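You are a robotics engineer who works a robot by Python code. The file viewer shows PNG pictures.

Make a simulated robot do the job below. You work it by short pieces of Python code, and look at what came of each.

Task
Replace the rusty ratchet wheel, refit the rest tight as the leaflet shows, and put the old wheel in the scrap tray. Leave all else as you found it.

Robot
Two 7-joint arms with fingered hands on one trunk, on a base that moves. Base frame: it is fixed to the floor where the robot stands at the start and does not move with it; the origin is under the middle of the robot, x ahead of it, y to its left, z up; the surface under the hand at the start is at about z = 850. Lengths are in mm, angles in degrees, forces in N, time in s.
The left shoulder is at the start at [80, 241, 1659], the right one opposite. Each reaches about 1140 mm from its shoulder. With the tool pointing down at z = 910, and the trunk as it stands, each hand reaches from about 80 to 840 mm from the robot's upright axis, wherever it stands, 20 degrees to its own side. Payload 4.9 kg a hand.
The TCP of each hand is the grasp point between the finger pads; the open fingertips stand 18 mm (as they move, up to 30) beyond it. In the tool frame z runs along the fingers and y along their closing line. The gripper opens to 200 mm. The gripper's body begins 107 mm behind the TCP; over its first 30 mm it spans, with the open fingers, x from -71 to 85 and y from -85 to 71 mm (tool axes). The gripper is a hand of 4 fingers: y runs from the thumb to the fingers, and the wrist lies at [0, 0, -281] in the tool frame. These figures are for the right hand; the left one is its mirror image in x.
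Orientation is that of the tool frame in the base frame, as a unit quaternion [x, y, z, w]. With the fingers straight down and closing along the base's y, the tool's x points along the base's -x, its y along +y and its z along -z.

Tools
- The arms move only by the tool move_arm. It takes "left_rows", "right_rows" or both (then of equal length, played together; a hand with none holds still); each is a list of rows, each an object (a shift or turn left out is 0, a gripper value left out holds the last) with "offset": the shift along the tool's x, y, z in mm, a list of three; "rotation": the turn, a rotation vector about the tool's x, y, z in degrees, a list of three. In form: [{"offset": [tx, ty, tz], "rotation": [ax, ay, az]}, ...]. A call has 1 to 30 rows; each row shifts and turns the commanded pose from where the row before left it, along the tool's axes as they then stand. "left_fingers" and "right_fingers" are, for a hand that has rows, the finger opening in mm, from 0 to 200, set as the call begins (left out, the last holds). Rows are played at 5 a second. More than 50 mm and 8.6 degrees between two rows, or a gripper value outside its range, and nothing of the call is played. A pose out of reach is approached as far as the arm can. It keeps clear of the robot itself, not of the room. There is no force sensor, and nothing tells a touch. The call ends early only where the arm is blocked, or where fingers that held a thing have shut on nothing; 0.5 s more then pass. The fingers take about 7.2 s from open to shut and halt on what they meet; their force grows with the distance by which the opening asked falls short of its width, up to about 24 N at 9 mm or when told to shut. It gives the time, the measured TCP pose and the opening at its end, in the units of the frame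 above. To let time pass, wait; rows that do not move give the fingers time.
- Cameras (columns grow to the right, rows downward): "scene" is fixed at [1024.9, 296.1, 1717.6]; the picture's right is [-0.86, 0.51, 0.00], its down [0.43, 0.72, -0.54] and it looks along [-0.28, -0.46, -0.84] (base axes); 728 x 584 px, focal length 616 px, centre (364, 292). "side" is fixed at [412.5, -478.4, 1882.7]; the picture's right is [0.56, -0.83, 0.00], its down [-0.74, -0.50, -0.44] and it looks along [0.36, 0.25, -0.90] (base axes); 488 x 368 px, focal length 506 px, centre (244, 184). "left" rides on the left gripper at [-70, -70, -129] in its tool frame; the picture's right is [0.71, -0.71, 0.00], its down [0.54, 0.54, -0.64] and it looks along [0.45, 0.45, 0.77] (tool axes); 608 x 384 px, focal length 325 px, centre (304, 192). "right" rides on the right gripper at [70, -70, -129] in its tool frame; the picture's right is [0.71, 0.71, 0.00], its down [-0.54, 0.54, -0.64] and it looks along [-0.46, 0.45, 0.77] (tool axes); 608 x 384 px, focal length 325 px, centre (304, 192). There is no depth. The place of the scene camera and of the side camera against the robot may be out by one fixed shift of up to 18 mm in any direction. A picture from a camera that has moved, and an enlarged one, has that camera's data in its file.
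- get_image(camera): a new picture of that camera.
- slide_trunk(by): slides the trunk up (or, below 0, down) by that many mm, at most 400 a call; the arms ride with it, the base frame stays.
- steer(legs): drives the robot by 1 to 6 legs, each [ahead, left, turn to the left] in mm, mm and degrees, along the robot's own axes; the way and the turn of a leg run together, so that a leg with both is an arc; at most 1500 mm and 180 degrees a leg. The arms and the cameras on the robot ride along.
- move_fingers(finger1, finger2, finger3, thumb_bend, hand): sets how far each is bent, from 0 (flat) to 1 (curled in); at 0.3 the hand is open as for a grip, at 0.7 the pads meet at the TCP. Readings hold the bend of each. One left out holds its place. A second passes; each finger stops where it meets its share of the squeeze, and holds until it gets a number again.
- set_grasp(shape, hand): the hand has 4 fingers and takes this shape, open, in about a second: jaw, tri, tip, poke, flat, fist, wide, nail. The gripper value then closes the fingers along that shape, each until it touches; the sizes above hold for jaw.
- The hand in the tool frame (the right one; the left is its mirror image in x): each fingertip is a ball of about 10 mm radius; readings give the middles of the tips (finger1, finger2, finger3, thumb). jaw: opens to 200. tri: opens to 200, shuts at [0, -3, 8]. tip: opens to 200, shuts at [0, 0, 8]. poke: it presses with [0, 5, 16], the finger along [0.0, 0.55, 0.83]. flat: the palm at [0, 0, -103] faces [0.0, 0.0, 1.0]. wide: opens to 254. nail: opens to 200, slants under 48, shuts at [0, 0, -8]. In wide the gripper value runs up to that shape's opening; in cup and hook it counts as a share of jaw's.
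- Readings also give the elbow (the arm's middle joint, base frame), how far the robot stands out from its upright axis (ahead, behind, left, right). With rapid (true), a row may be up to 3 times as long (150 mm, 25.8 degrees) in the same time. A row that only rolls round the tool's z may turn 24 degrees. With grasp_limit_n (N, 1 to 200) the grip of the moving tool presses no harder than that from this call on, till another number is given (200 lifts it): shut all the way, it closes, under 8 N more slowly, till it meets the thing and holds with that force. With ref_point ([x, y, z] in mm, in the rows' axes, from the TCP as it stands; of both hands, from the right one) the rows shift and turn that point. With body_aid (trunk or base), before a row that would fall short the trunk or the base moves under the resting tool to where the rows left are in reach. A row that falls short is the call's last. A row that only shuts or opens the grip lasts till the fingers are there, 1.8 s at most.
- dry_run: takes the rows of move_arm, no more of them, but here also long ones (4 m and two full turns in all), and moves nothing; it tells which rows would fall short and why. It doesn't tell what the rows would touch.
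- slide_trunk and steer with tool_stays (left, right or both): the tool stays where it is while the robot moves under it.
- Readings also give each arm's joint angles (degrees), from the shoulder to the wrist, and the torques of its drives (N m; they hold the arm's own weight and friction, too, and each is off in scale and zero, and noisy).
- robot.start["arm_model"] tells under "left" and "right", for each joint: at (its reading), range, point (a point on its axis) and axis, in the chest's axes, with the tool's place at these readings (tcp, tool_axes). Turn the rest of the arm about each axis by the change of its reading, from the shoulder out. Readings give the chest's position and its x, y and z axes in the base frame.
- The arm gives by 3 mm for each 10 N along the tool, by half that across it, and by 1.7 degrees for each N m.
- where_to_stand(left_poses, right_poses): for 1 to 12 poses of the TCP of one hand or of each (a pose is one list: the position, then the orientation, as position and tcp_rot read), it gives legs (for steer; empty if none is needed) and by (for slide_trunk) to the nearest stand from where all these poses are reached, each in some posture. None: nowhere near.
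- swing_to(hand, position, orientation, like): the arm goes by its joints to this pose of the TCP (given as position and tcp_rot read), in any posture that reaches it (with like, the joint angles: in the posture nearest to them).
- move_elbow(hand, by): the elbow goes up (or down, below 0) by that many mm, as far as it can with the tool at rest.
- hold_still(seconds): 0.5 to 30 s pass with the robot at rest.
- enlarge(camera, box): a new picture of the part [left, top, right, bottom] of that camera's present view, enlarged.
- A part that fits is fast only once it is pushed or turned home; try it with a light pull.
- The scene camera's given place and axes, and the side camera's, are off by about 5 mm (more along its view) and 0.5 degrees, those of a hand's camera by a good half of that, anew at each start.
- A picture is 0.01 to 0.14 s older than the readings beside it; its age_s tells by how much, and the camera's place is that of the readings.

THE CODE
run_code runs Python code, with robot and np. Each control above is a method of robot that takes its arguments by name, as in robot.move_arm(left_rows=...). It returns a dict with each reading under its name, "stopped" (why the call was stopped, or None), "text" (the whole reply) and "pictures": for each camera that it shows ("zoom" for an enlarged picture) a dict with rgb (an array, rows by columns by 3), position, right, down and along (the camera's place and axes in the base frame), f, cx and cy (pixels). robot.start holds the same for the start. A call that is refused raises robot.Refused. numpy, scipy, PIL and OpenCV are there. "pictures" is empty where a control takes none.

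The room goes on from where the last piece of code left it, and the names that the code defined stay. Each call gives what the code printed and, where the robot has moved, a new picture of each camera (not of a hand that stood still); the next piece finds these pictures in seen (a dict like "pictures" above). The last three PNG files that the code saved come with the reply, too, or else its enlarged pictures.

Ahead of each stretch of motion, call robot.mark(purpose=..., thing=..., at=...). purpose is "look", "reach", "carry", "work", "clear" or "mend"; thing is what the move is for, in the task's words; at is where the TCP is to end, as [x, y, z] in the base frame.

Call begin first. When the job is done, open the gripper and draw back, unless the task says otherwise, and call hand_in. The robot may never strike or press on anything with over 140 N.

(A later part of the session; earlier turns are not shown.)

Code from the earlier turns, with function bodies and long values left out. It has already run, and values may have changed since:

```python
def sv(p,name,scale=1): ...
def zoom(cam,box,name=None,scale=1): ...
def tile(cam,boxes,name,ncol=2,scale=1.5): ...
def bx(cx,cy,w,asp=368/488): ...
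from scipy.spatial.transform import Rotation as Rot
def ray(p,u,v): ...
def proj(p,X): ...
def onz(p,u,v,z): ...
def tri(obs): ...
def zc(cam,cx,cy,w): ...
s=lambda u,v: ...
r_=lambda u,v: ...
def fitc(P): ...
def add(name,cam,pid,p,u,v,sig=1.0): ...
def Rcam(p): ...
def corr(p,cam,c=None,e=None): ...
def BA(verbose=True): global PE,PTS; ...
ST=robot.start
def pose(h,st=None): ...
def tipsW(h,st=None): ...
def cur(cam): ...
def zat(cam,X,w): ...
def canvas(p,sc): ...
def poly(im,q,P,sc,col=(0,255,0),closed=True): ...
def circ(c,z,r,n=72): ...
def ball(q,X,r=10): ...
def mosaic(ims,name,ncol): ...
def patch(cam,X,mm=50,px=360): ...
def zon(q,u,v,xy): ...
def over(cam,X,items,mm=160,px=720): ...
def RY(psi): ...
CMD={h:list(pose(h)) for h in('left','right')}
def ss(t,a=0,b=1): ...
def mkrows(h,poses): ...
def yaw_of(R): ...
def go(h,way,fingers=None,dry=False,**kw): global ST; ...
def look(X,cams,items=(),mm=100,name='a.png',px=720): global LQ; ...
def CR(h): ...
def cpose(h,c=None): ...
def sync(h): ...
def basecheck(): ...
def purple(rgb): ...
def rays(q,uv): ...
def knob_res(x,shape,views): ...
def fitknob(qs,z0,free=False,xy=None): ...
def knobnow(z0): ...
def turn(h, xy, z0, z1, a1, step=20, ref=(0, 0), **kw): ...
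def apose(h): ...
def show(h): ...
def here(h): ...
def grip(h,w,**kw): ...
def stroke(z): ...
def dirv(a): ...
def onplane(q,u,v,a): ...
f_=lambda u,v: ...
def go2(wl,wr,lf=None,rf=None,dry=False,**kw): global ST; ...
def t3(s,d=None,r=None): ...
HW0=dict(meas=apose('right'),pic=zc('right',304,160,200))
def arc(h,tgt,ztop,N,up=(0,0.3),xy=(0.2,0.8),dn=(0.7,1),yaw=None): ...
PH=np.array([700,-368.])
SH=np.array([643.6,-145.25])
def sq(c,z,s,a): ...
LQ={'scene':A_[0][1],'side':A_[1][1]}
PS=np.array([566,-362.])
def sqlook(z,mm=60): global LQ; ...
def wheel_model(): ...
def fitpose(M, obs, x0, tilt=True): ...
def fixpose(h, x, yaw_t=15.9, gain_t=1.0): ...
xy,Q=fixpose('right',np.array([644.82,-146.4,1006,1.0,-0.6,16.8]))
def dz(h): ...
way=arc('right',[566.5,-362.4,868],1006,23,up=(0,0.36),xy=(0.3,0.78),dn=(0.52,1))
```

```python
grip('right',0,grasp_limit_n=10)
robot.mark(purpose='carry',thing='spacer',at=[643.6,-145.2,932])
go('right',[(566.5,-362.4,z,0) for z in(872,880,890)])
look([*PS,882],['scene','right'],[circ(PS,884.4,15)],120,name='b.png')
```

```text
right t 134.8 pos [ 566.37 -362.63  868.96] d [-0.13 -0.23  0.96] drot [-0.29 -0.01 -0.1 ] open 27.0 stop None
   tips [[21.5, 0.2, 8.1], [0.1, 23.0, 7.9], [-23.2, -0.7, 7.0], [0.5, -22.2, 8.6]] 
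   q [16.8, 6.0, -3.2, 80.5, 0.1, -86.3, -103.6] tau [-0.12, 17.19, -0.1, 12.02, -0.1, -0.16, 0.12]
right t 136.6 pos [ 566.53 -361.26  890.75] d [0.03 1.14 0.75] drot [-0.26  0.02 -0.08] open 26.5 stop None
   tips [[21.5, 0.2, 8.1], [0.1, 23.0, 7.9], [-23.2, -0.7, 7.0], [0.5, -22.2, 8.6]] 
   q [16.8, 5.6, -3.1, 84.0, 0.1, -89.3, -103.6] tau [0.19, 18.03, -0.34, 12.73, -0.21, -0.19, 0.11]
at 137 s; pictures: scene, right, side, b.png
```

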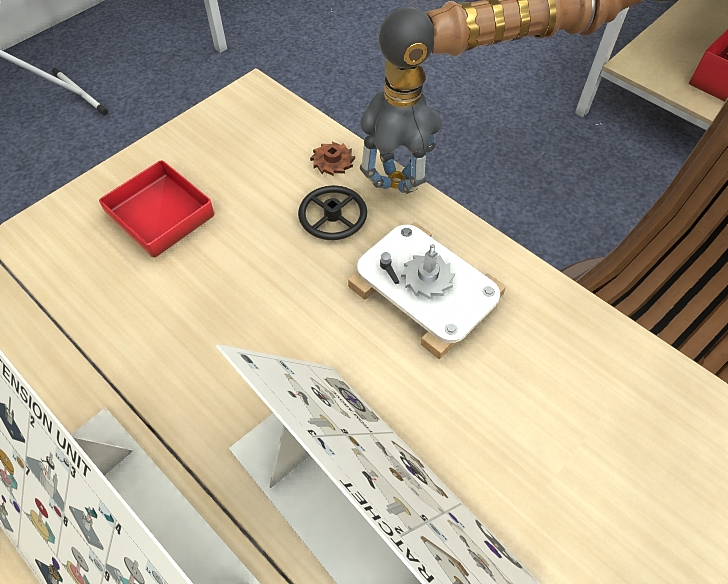

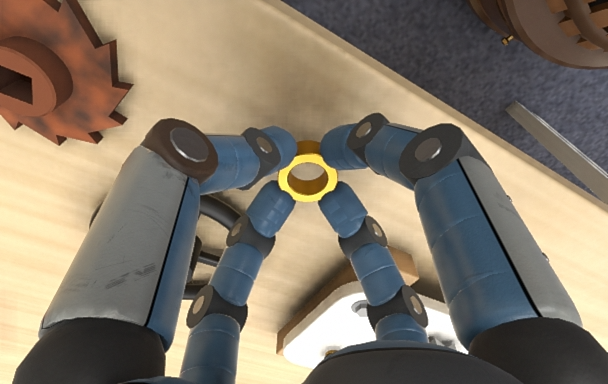

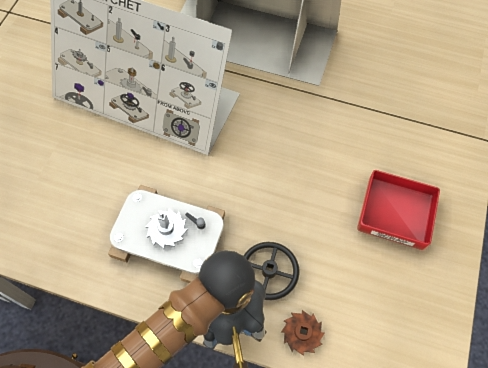

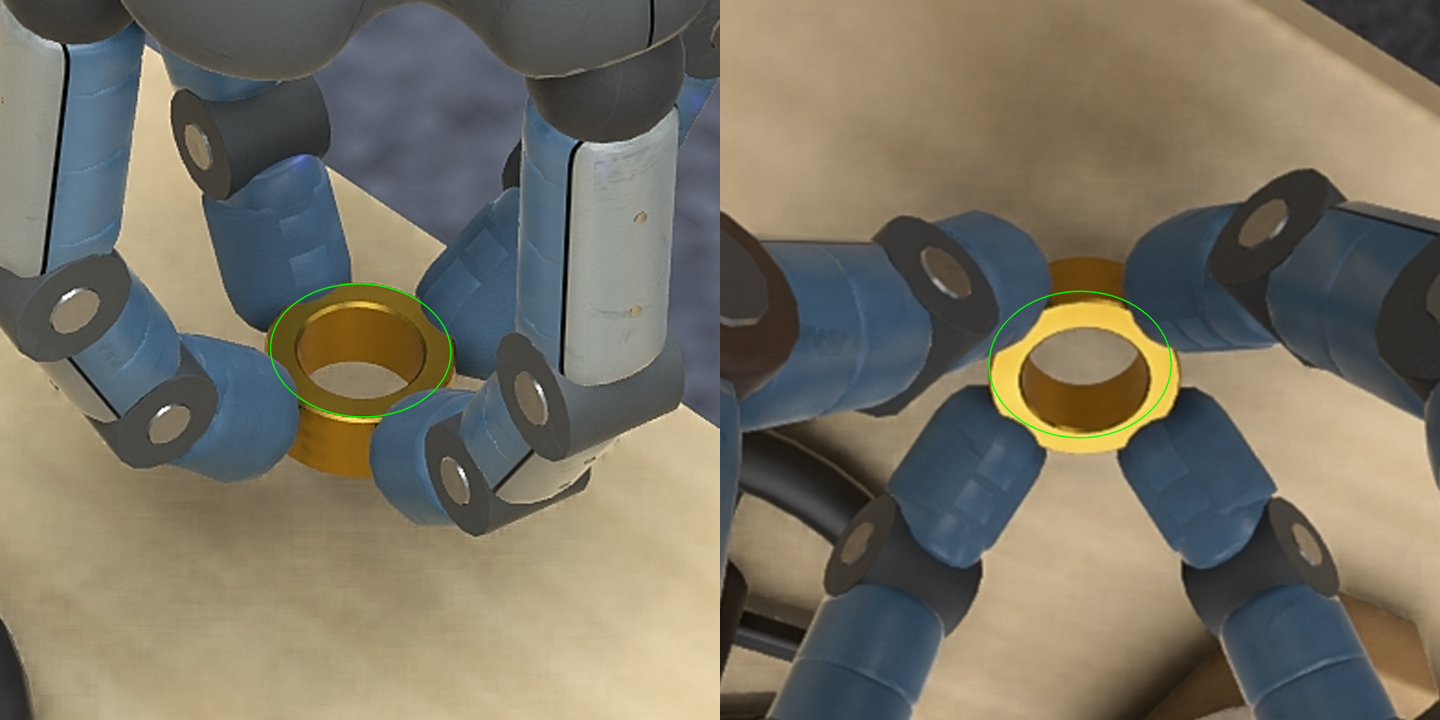

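```python
RC=np.array([643.8,-145.8])
way=arc('right',[*RC,979],1008,18,up=(0,0.45),xy=(0.08,0.72),dn=(0.7,1))
go('right',way)
def ringlook(z,r=10.5,mm=80):
    global LQ
    X=[*SH,z];out=[over(c,X,[circ(SH,z,r)],mm) for c in('scene','side','right')];LQ={c:o[1] for c,o in zip(('scene','side','right'),out)}
    mosaic([o[0] for o in out],'a.png',2)
ringlook(973.2)
```

```text
right t 140.5 pos [ 643.42 -144.16  977.85] d [-0.38  1.64 -1.15] drot [-0.29  0.01 -0.09] open 26.4 stop None
   tips [[21.7, 0.4, 8.0], [-0.4, 23.2, 8.2], [-22.9, -0.4, 8.2], [0.5, -22.2, 8.6]] 
   q [0.0, 15.0, -12.6, 84.5, 3.0, -99.0, -77.3] tau [1.17, 22.83, 0.19, 12.83, -0.31, -0.05, 0.02]
at 141 s; pictures: scene, right, side, a.png
```

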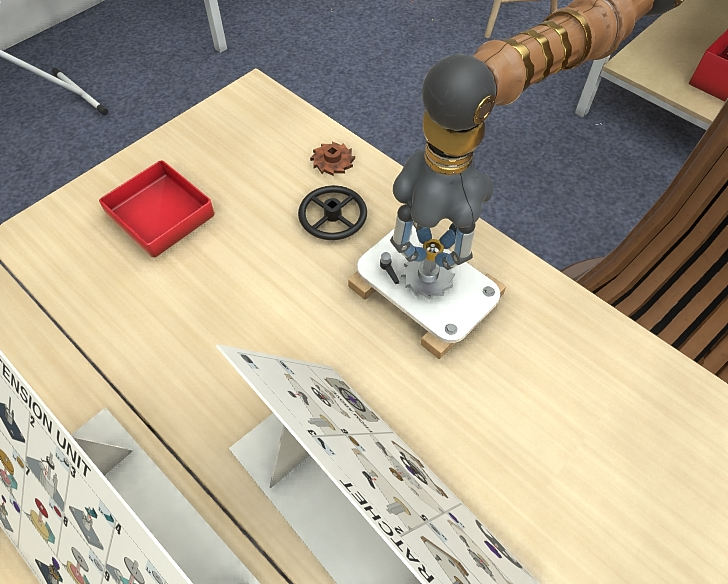

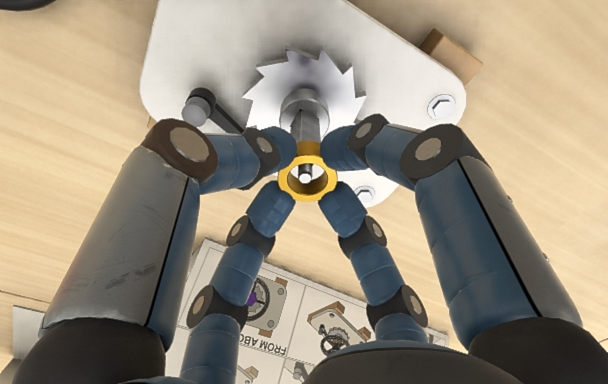

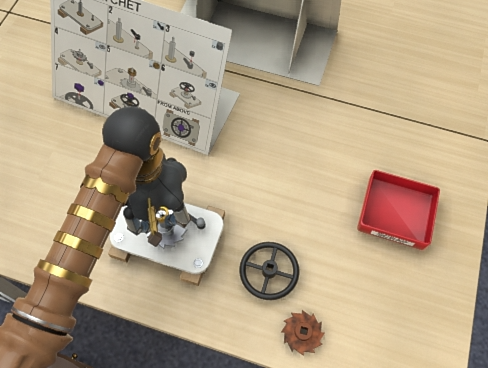

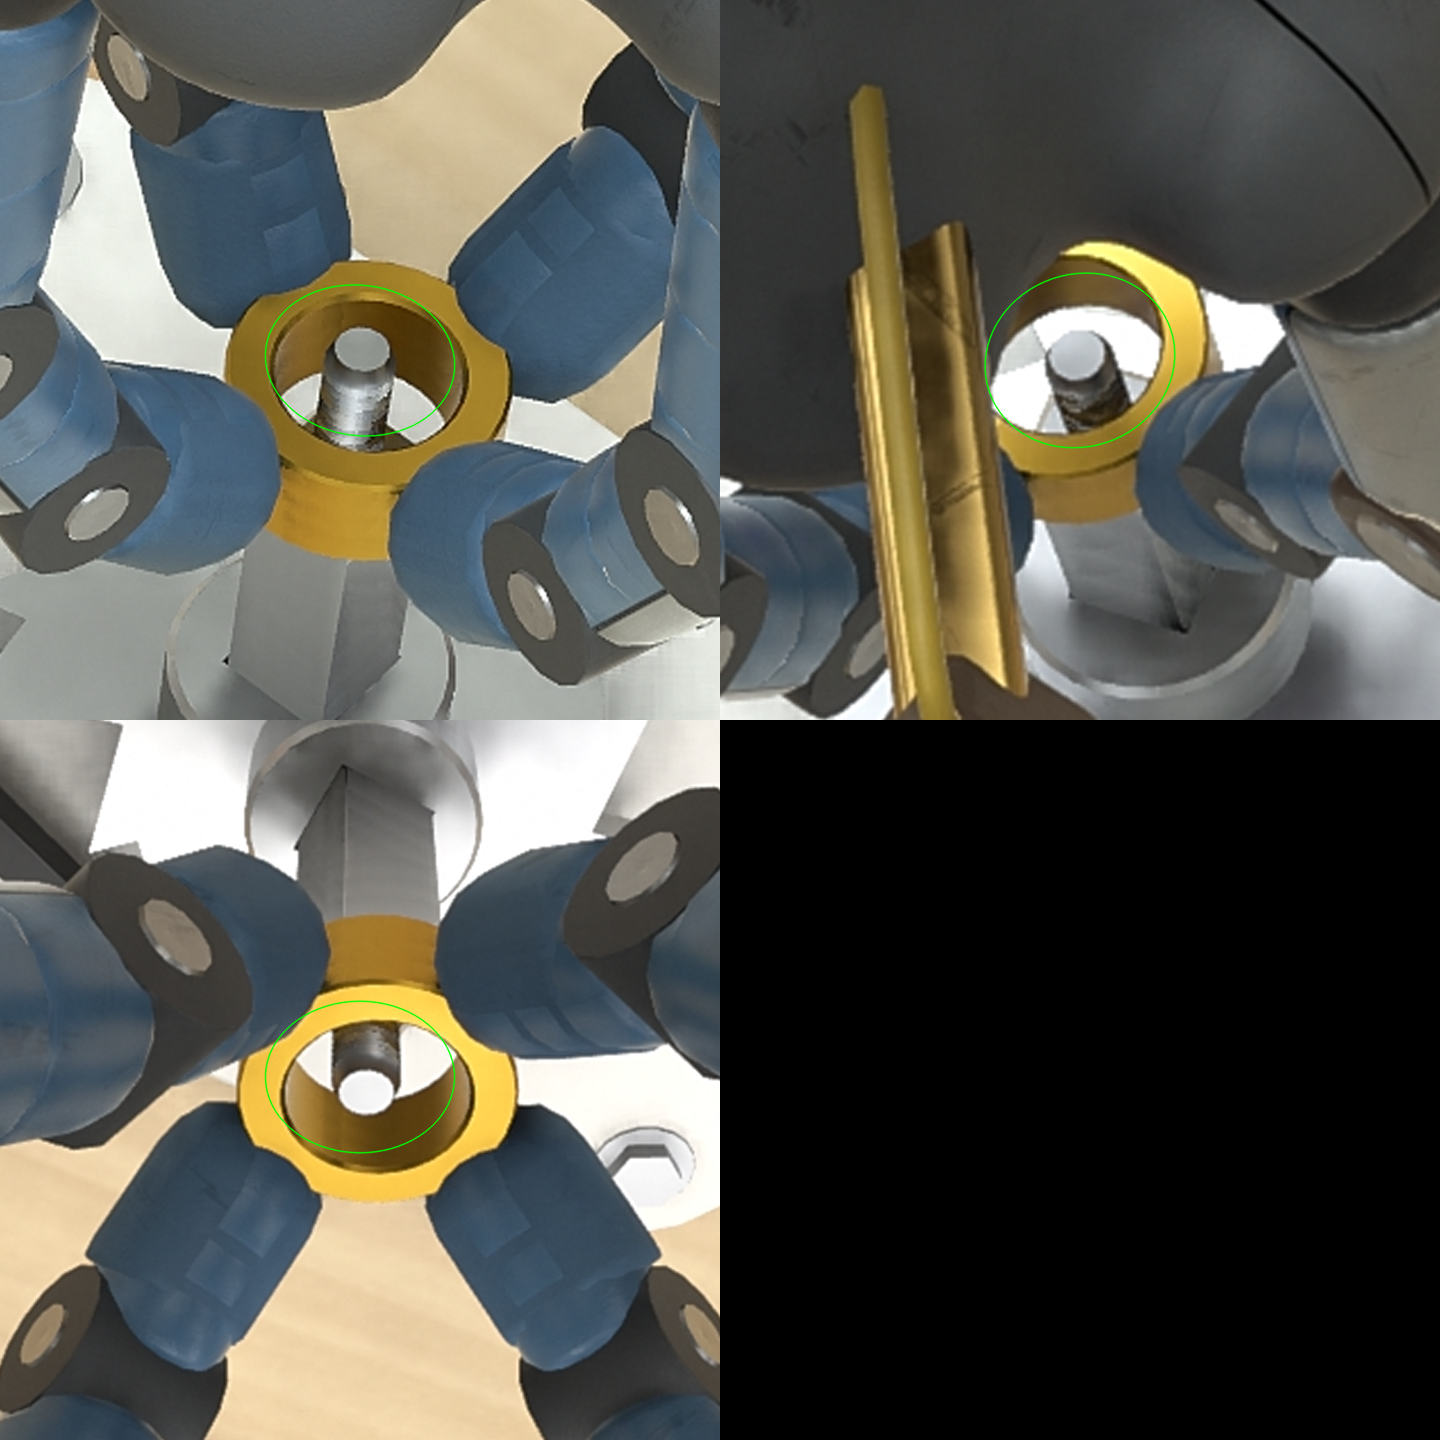

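```python
C,e=t3((368,371),(1070,345));print(C,e)
xy=CMD['right'][0][:2]+(SH-C[:2]);print(xy)
go('right',[(*xy,z,0) for z in(978,976,973,970,967)])
if dz('right')<1.5 and not ST['stopped']:
    go('right',[(*xy,z,0) for z in(962,955,948,941,936,933,931.3)])
ringlook(926.7)
```

```text
[ 644.12 -143.31  973.76] [0.18, 0.18]
[ 643.28 -147.74]
right t 141.8 pos [ 642.39 -146.06  966.15] d [-0.89  1.68 -0.85] drot [-0.32  0.02 -0.08] open 26.4 stop None
   tips [[21.8, 0.0, 7.8], [0.1, 23.4, 8.0], [-22.9, -0.4, 8.2], [0.5, -22.2, 8.6]] 
   q [0.2, 14.7, -12.6, 83.3, 2.9, -97.5, -77.6] tau [0.39, 21.83, 0.39, 12.39, -0.18, -0.34, 0.09]
right t 143.6 pos [ 642.43 -146.59  932.33] d [-0.85  1.15  1.03] drot [-0.24  0.01 -0.  ] open 26.4 stop None
   tips [[21.8, 0.0, 7.8], [0.1, 23.4, 8.0], [-22.4, -0.9, 7.3], [0.5, -22.2, 8.6]] 
   q [0.1, 14.8, -12.7, 78.3, 3.0, -92.7, -77.6] tau [0.07, 21.24, 0.42, 10.6, -0.09, -0.02, 0.07]
at 144 s; pictures: scene, right, side, a.png
```

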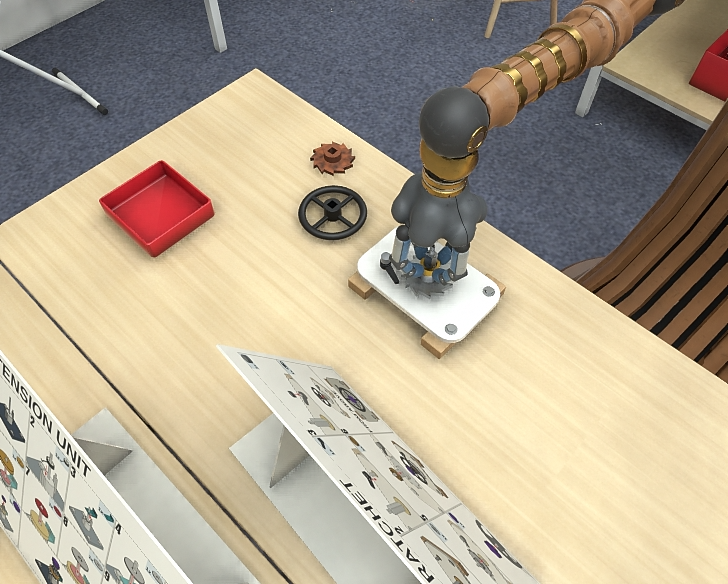

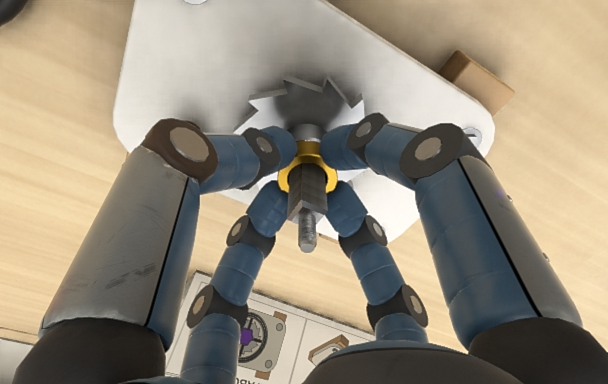

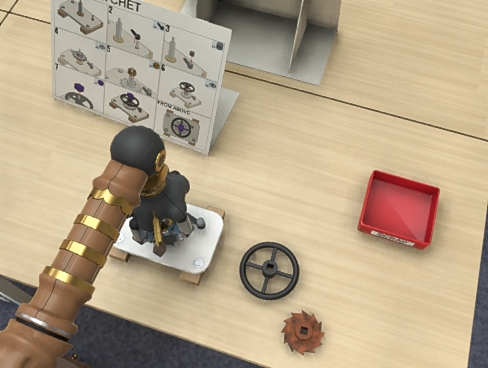

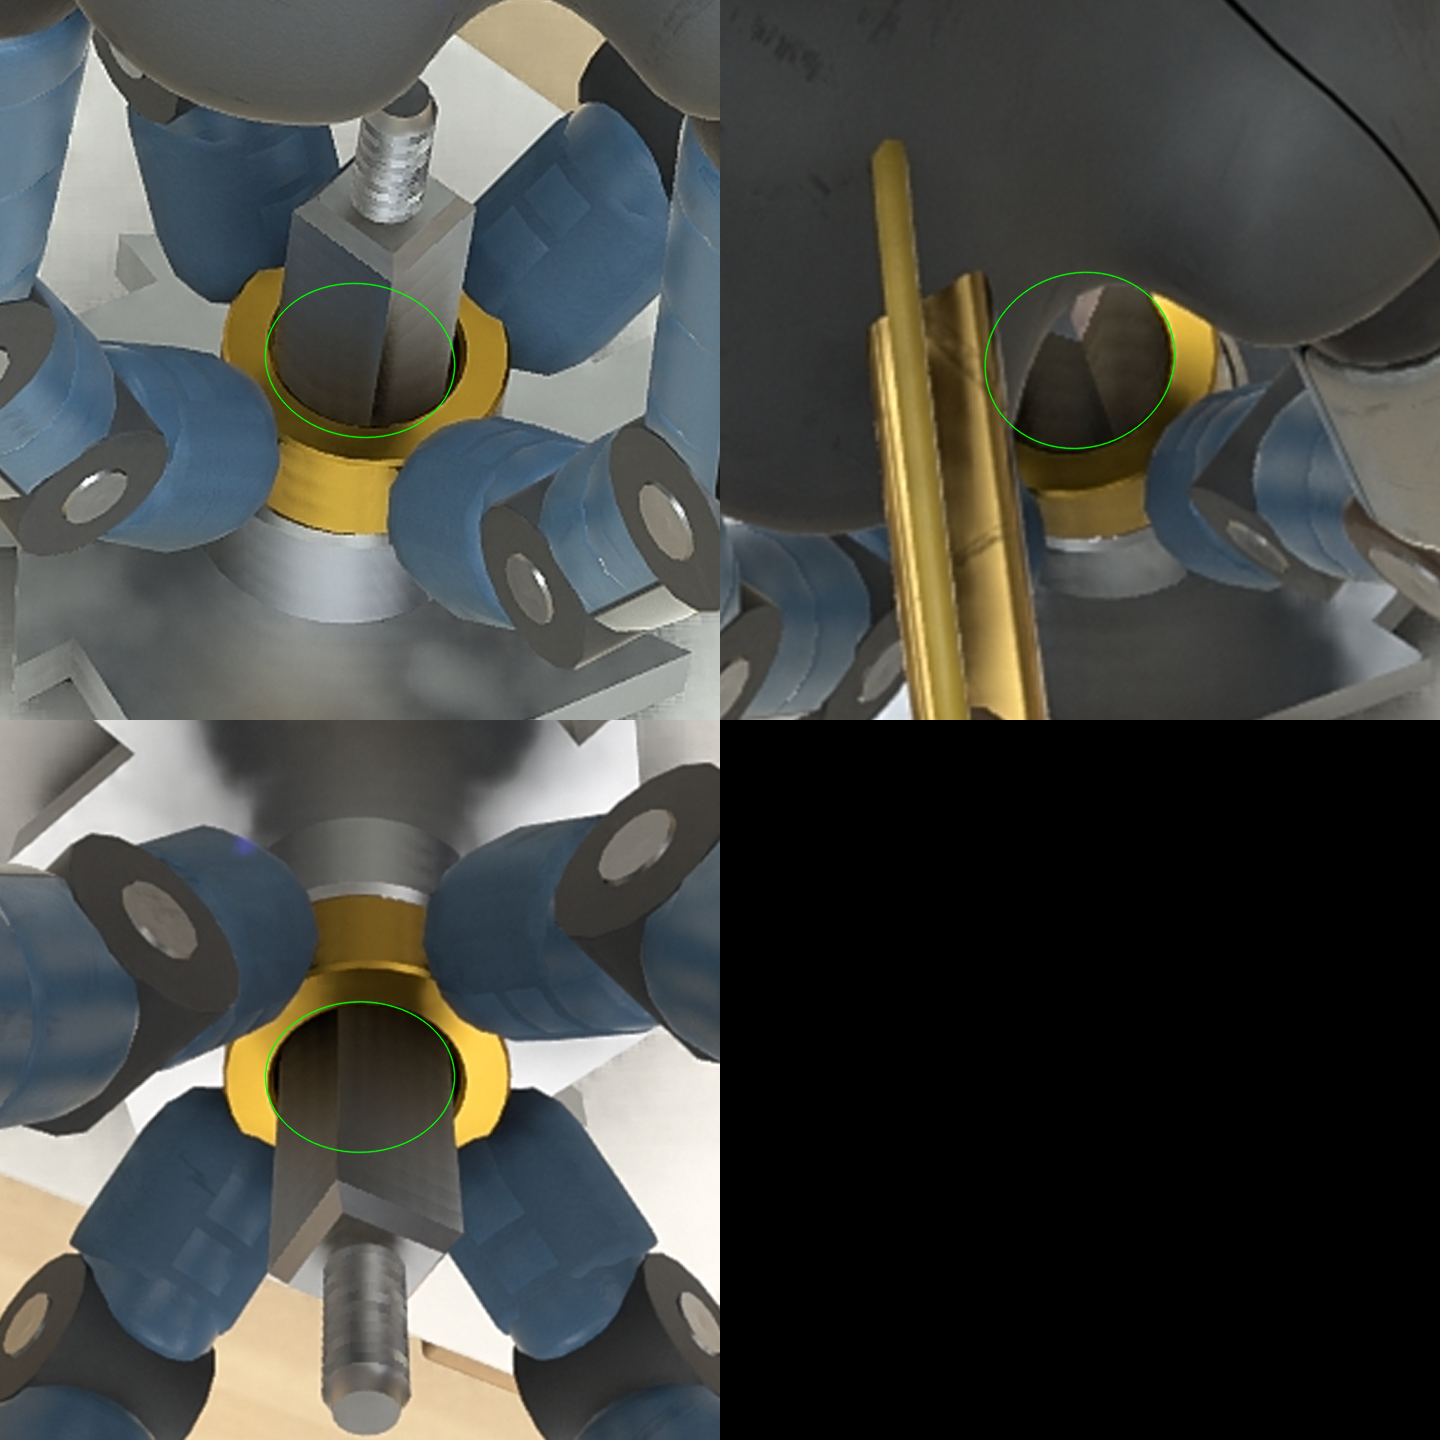

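```python
look([*PH,882],['scene','side'],[sq([698.6,-367.6],882,14.8,16.5)],80,name='b.png')
robot.mark(purpose='clear',thing='spacer',at=[643.6,-145.2,1004])
grip('right',48)
robot.mark(purpose='reach',thing='hand wheel',at=[699,-368,883.5])
way=arc('right',[699.8,-368.2,883.5],1006,21,up=(0,0.36),xy=(0.3,0.78),dn=(0.52,1))
go('right',way)
look([*PH,875],['scene','right'],[sq([698.6,-367.6],882,14.8,16.5)],140)
```

```text
right t 145.0 pos [ 641.73 -146.38  931.11] d [-1.55  1.36 -0.19] drot [-0.29 -0.01 -0.11] open 47.9 stop None
   tips [[33.5, -0.3, 7.6], [0.3, 33.4, 8.2], [-32.7, 0.2, 7.7], [-0.2, -33.5, 8.5]] 
   q [0.0, 14.7, -12.7, 78.3, 3.0, -92.5, -77.5] tau [0.78, 23.42, 0.81, 12.18, -0.22, -0.12, 0.02]
right t 149.5 pos [ 697.95 -367.91  883.89] d [-1.85  0.29  0.39] drot [-0.2   0.11  0.02] open 47.9 stop None
   tips [[33.5, -0.3, 7.6], [0.1, 34.0, 8.1], [-32.7, 0.2, 7.7], [-0.2, -33.5, 8.5]] 
   q [14.2, 24.8, -4.6, 56.7, 1.8, -81.3, -100.2] tau [0.63, 27.51, 0.18, 12.2, -0.25, 0.02, 0.02]
at 150 s; pictures: scene, right, side, b.png, a.png
```

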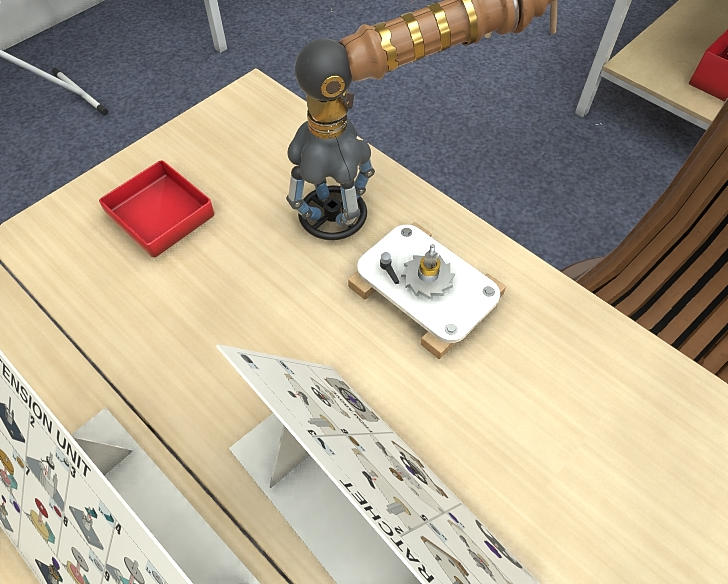

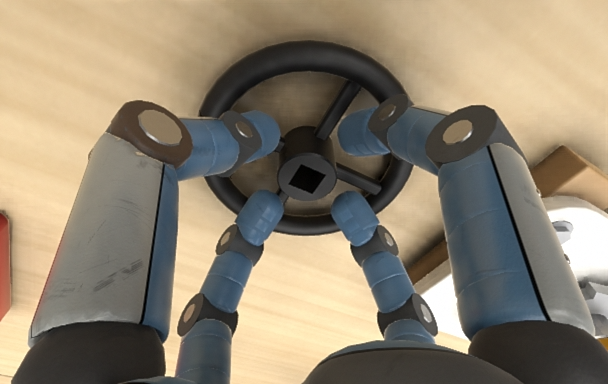

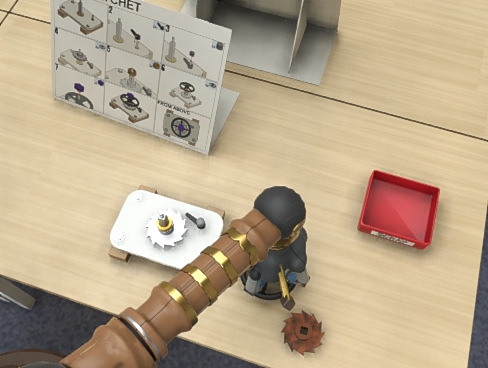

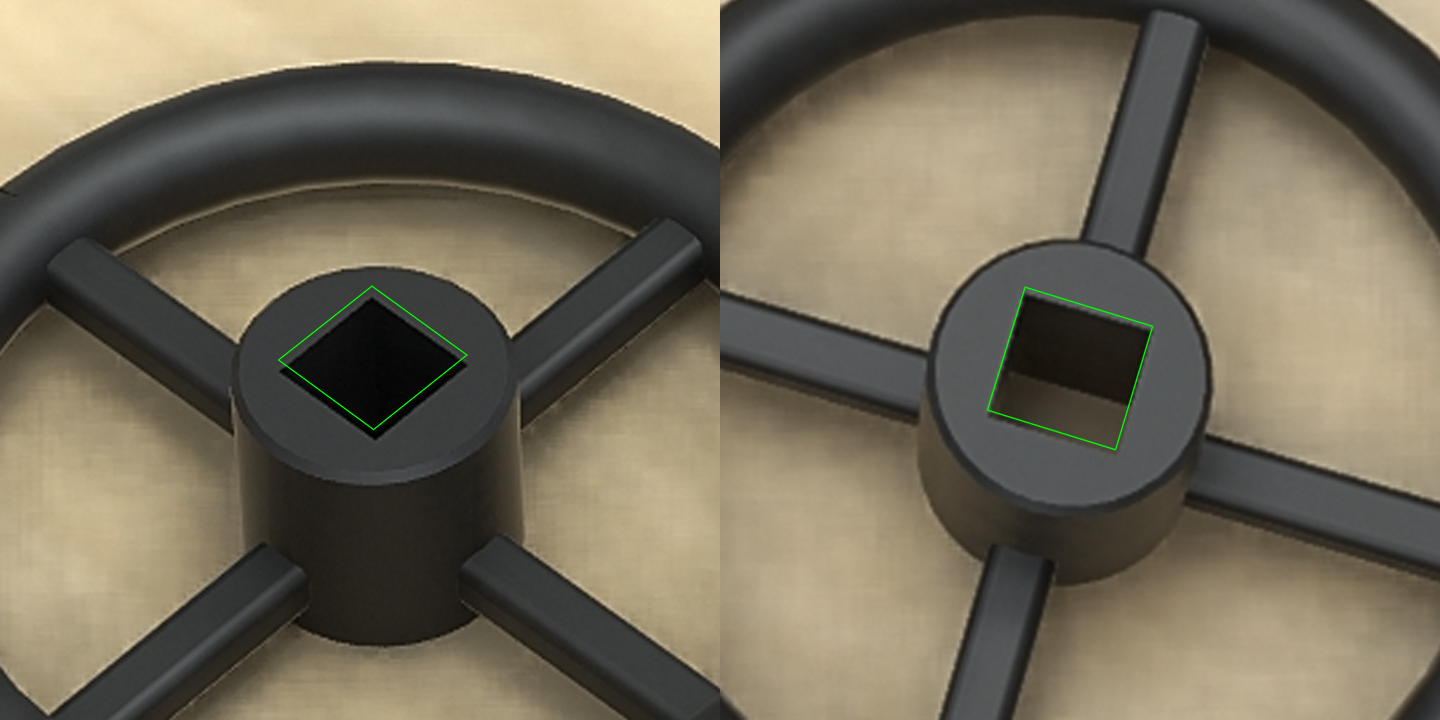

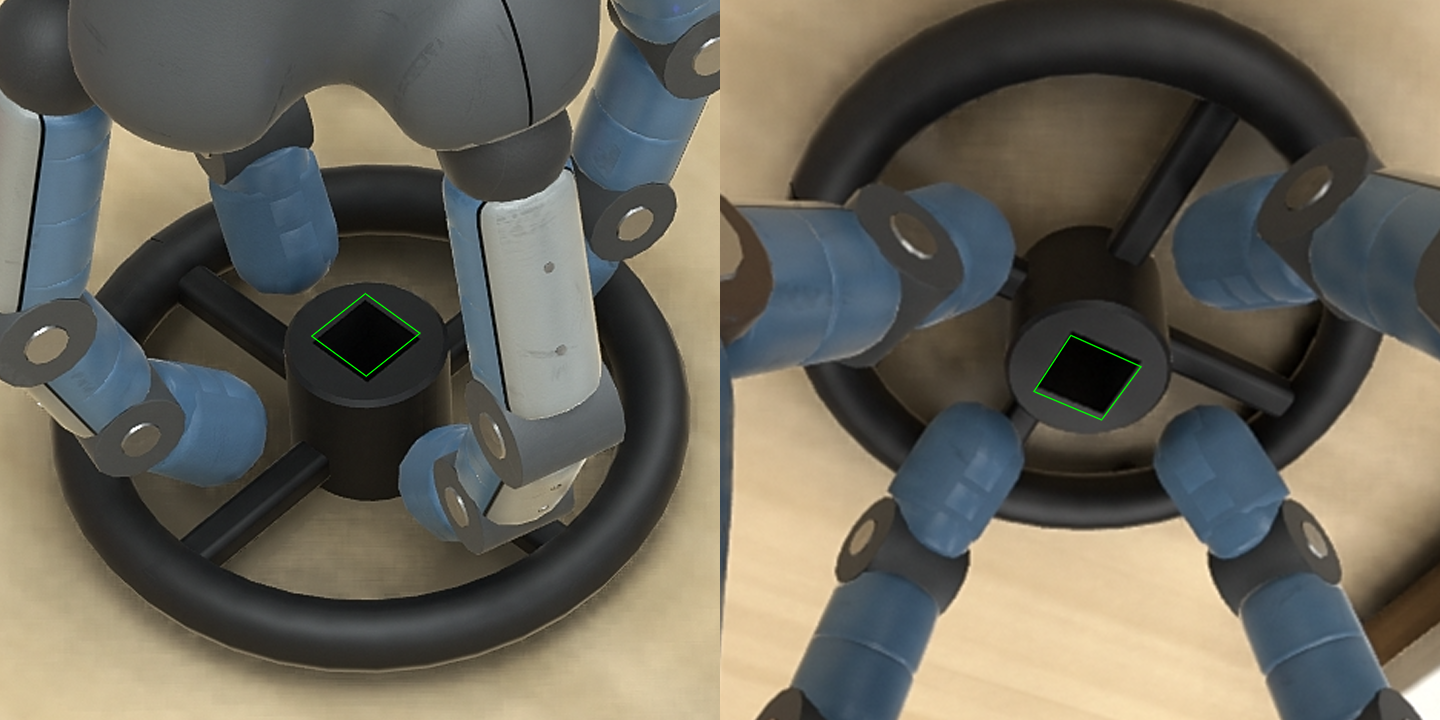

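```python
grip('right',0,grasp_limit_n=18)
robot.mark(purpose='carry',thing='hand wheel',at=[643.6,-145.2,960])
RC=np.array([644.6,-146.2])
way=arc('right',[*RC,1012],1026,17,up=(0,0.55),xy=(0.15,0.88),dn=(0.78,1))
go('right',way)
sqlook(1009.5,140)
```

```text
right t 151.2 pos [ 698.23 -367.42  883.57] d [-1.57  0.78  0.07] drot [-0.2   0.02 -0.04] open 27.5 stop None
   tips [[22.7, -0.3, 7.3], [0.3, 22.2, 7.6], [-21.6, -0.4, 6.7], [0.7, -22.0, 8.5]] 
   q [14.2, 24.8, -4.6, 56.7, 1.8, -81.2, -100.2] tau [0.88, 28.34, 0.13, 12.77, -0.2, -0.1, 0.06]
right t 154.9 pos [ 644.29 -144.41 1011.6 ] d [-0.31  1.79 -0.4 ] drot [-0.32 -0.02 -0.09] open 27.5 stop None
   tips [[22.7, -0.3, 7.3], [0.3, 22.2, 7.6], [-21.6, -0.4, 6.7], [0.7, -22.0, 8.5]] 
   q [-1.0, 15.4, -11.1, 88.6, 2.8, -103.5, -77.5] tau [0.57, 23.76, 0.65, 12.77, -0.28, -0.09, 0.02]
at 155 s; pictures: scene, right, side, a.png
```

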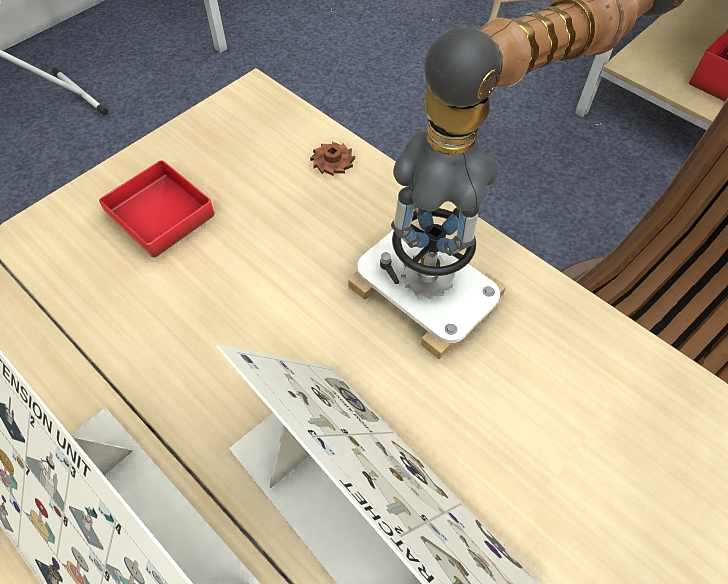

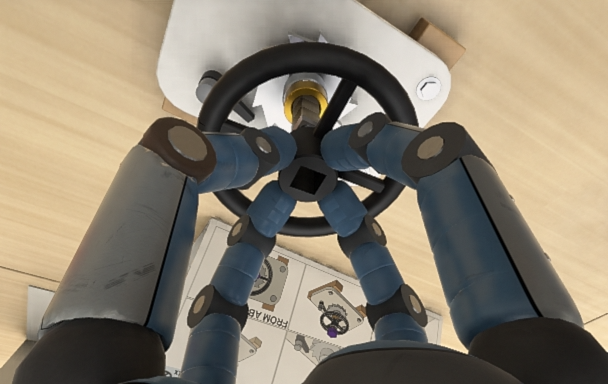

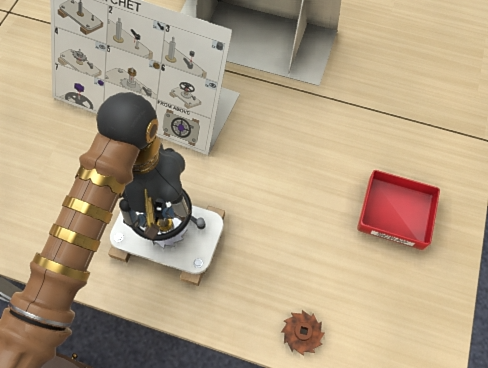

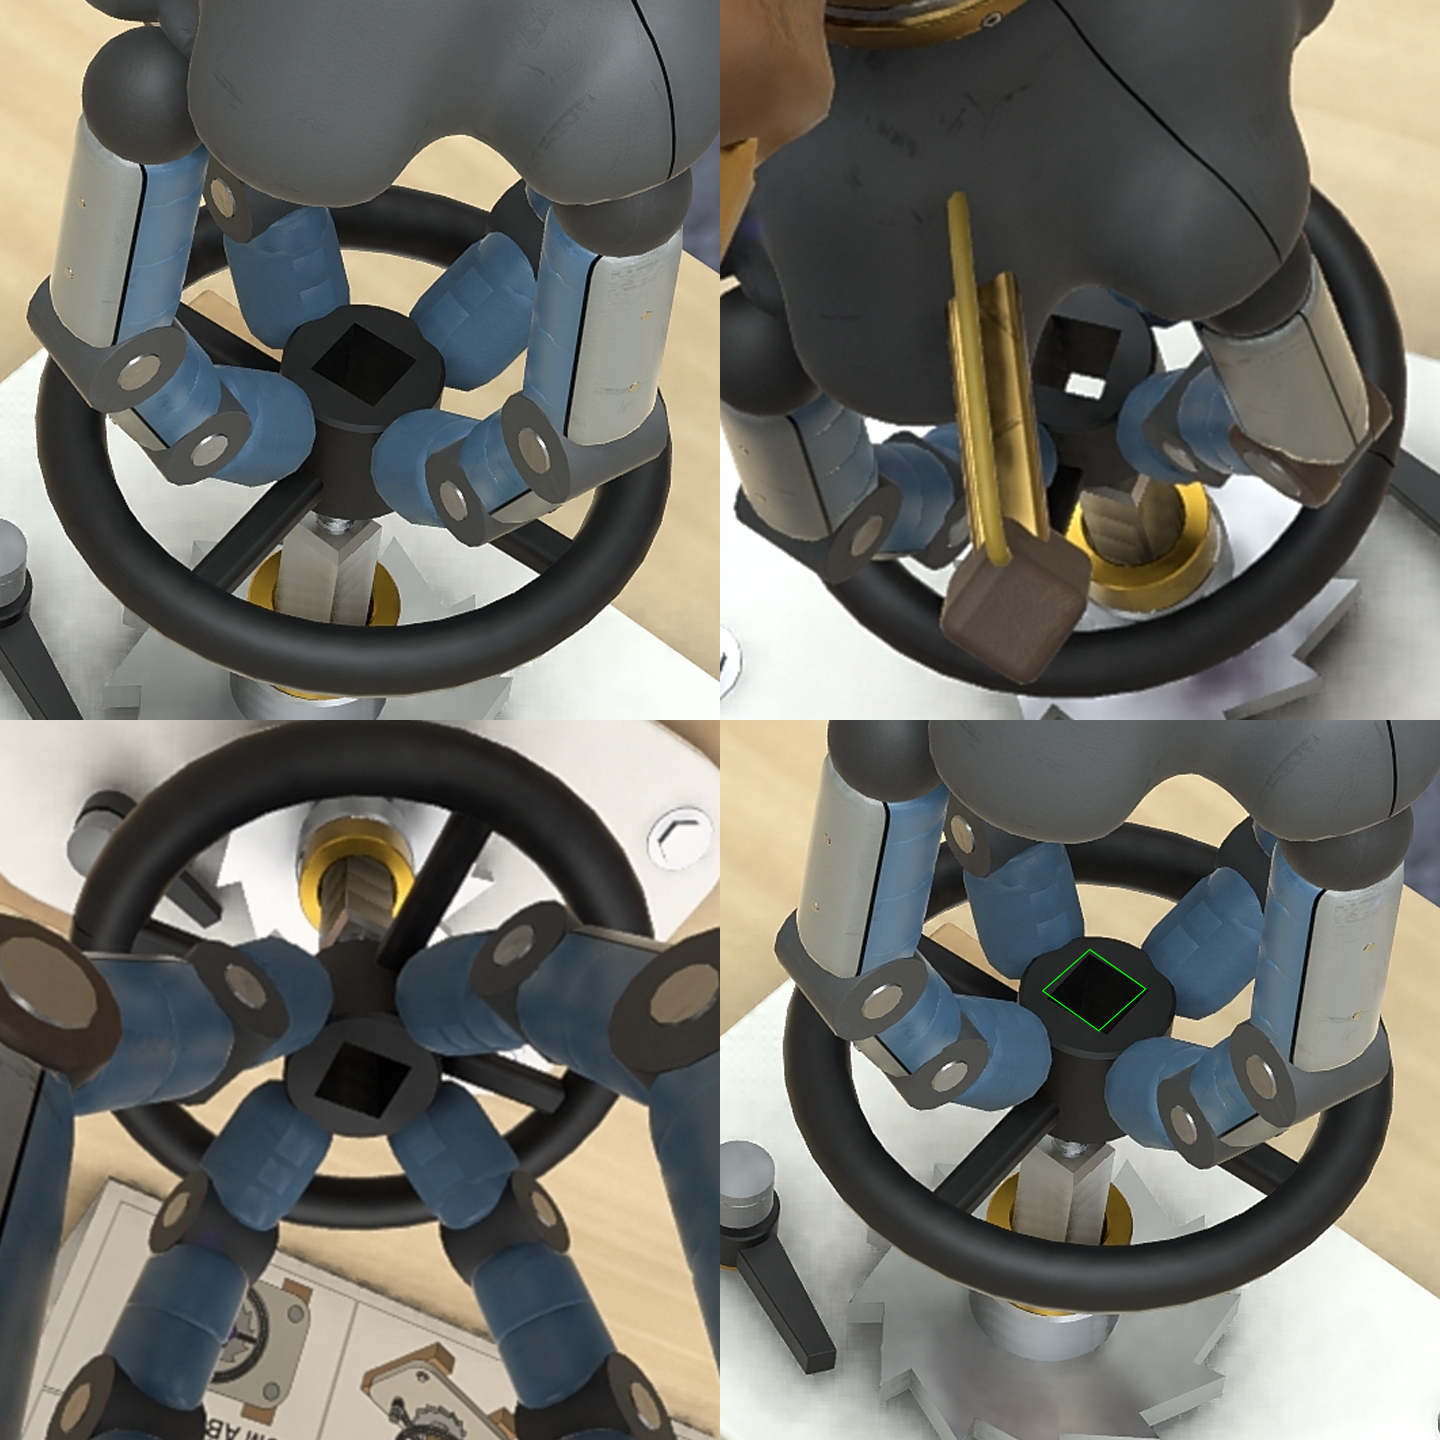

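```python
def bright(im): return (255*(im/255.)**0.5).astype(np.uint8)
def sqlook2(z,mm=50):
    global LQ
    X=[*SH,z];out=[over(c,X,[],mm) for c in('scene','side','right')];LQ={c:o[1] for c,o in zip(('scene','side','right'),out)}
    now=zc('right',304,160,200)['rgb'].astype(float);ref=HW0['pic']['rgb'].astype(float)
    mix=np.stack([now.mean(2),ref.mean(2),ref.mean(2)],2).astype(np.uint8)
    mosaic([bright(o[0]) for o in out]+[bright(mix)],'a.png',2)
sqlook2(1009.5)
```

```text
at 155 s; pictures: a.png
```

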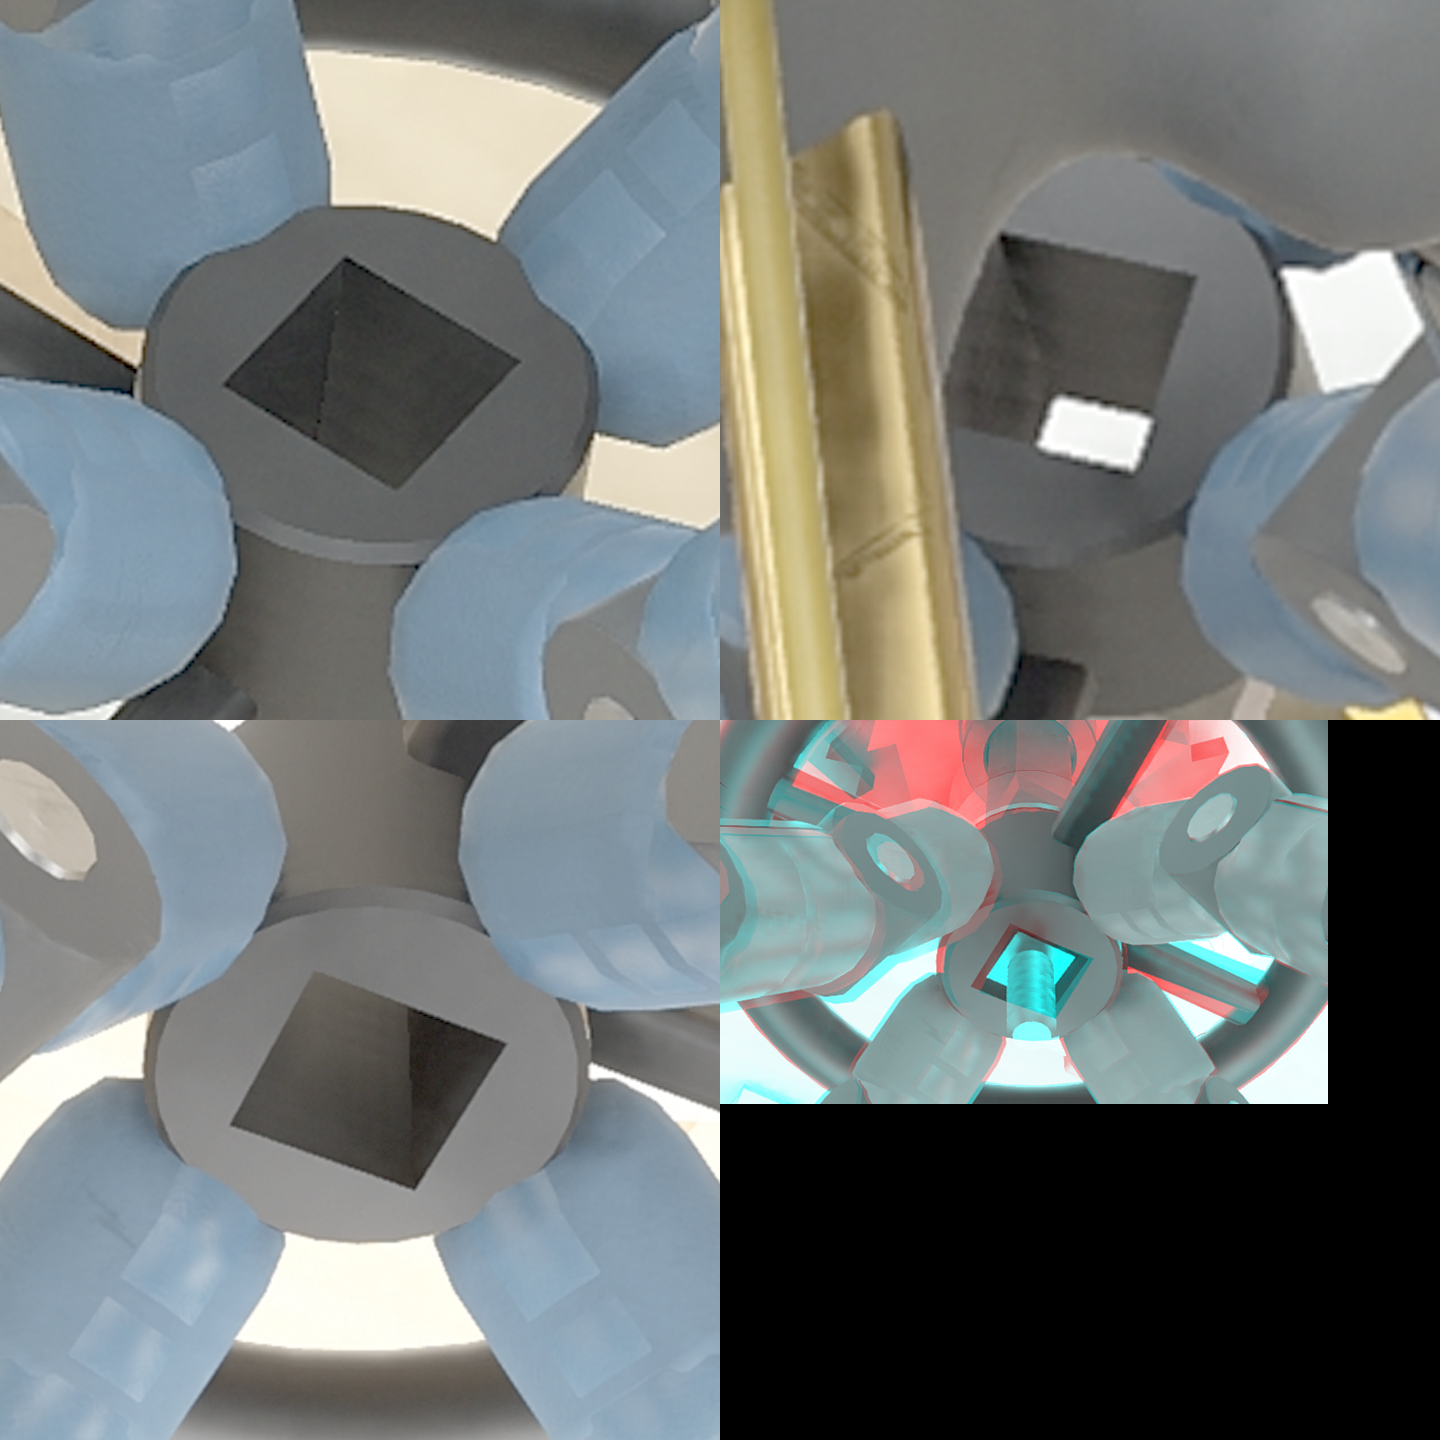

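```python
SQ=sq([0,0],0,14.7,0)
x,e=fitpose(SQ,{'scene':[(346,257),(521,361),(396,490),(223,384)],'side':[(1001,233),(1198,276),(1134,474)]},[*SH,1009.5,0,0,19],tilt=False);print(x,e)
x2,e=fitpose(SQ,{'right':[(315,970),(506,1046),(415,1190),(230,1124)]},[*SH,1009.5,0,0,19],tilt=False);print(x2,e)
x[5]=(x[5]+x2[5])/2;x[3]=-0.3
xy,Q=fixpose('right',x);print(xy)
go('right',[(*xy,z,0,Q) for z in(1010,1005,999,994)])
sqlook(991.5,110)
```

```text
[ 643.57 -143.97 1009.47    0.     -0.     20.17] 2.0
[ 644.75 -143.41 1007.32    0.      0.     20.15] 0.76
[ 644.46 -147.56]
right t 156.0 pos [ 642.91 -145.99  993.03] d [-1.55  1.57 -0.97] drot [-0.16  0.02  0.04] open 27.5 stop None
   tips [[22.7, -0.3, 7.3], [0.3, 22.2, 7.6], [-21.6, -0.4, 6.7], [0.7, -22.0, 8.5]] 
   q [-1.3, 14.9, -10.5, 86.6, 2.8, -101.0, -73.9] tau [0.17, 23.83, 0.54, 13.03, -0.3, -0.09, 0.06]
at 156 s; pictures: scene, right, side, a.png
```

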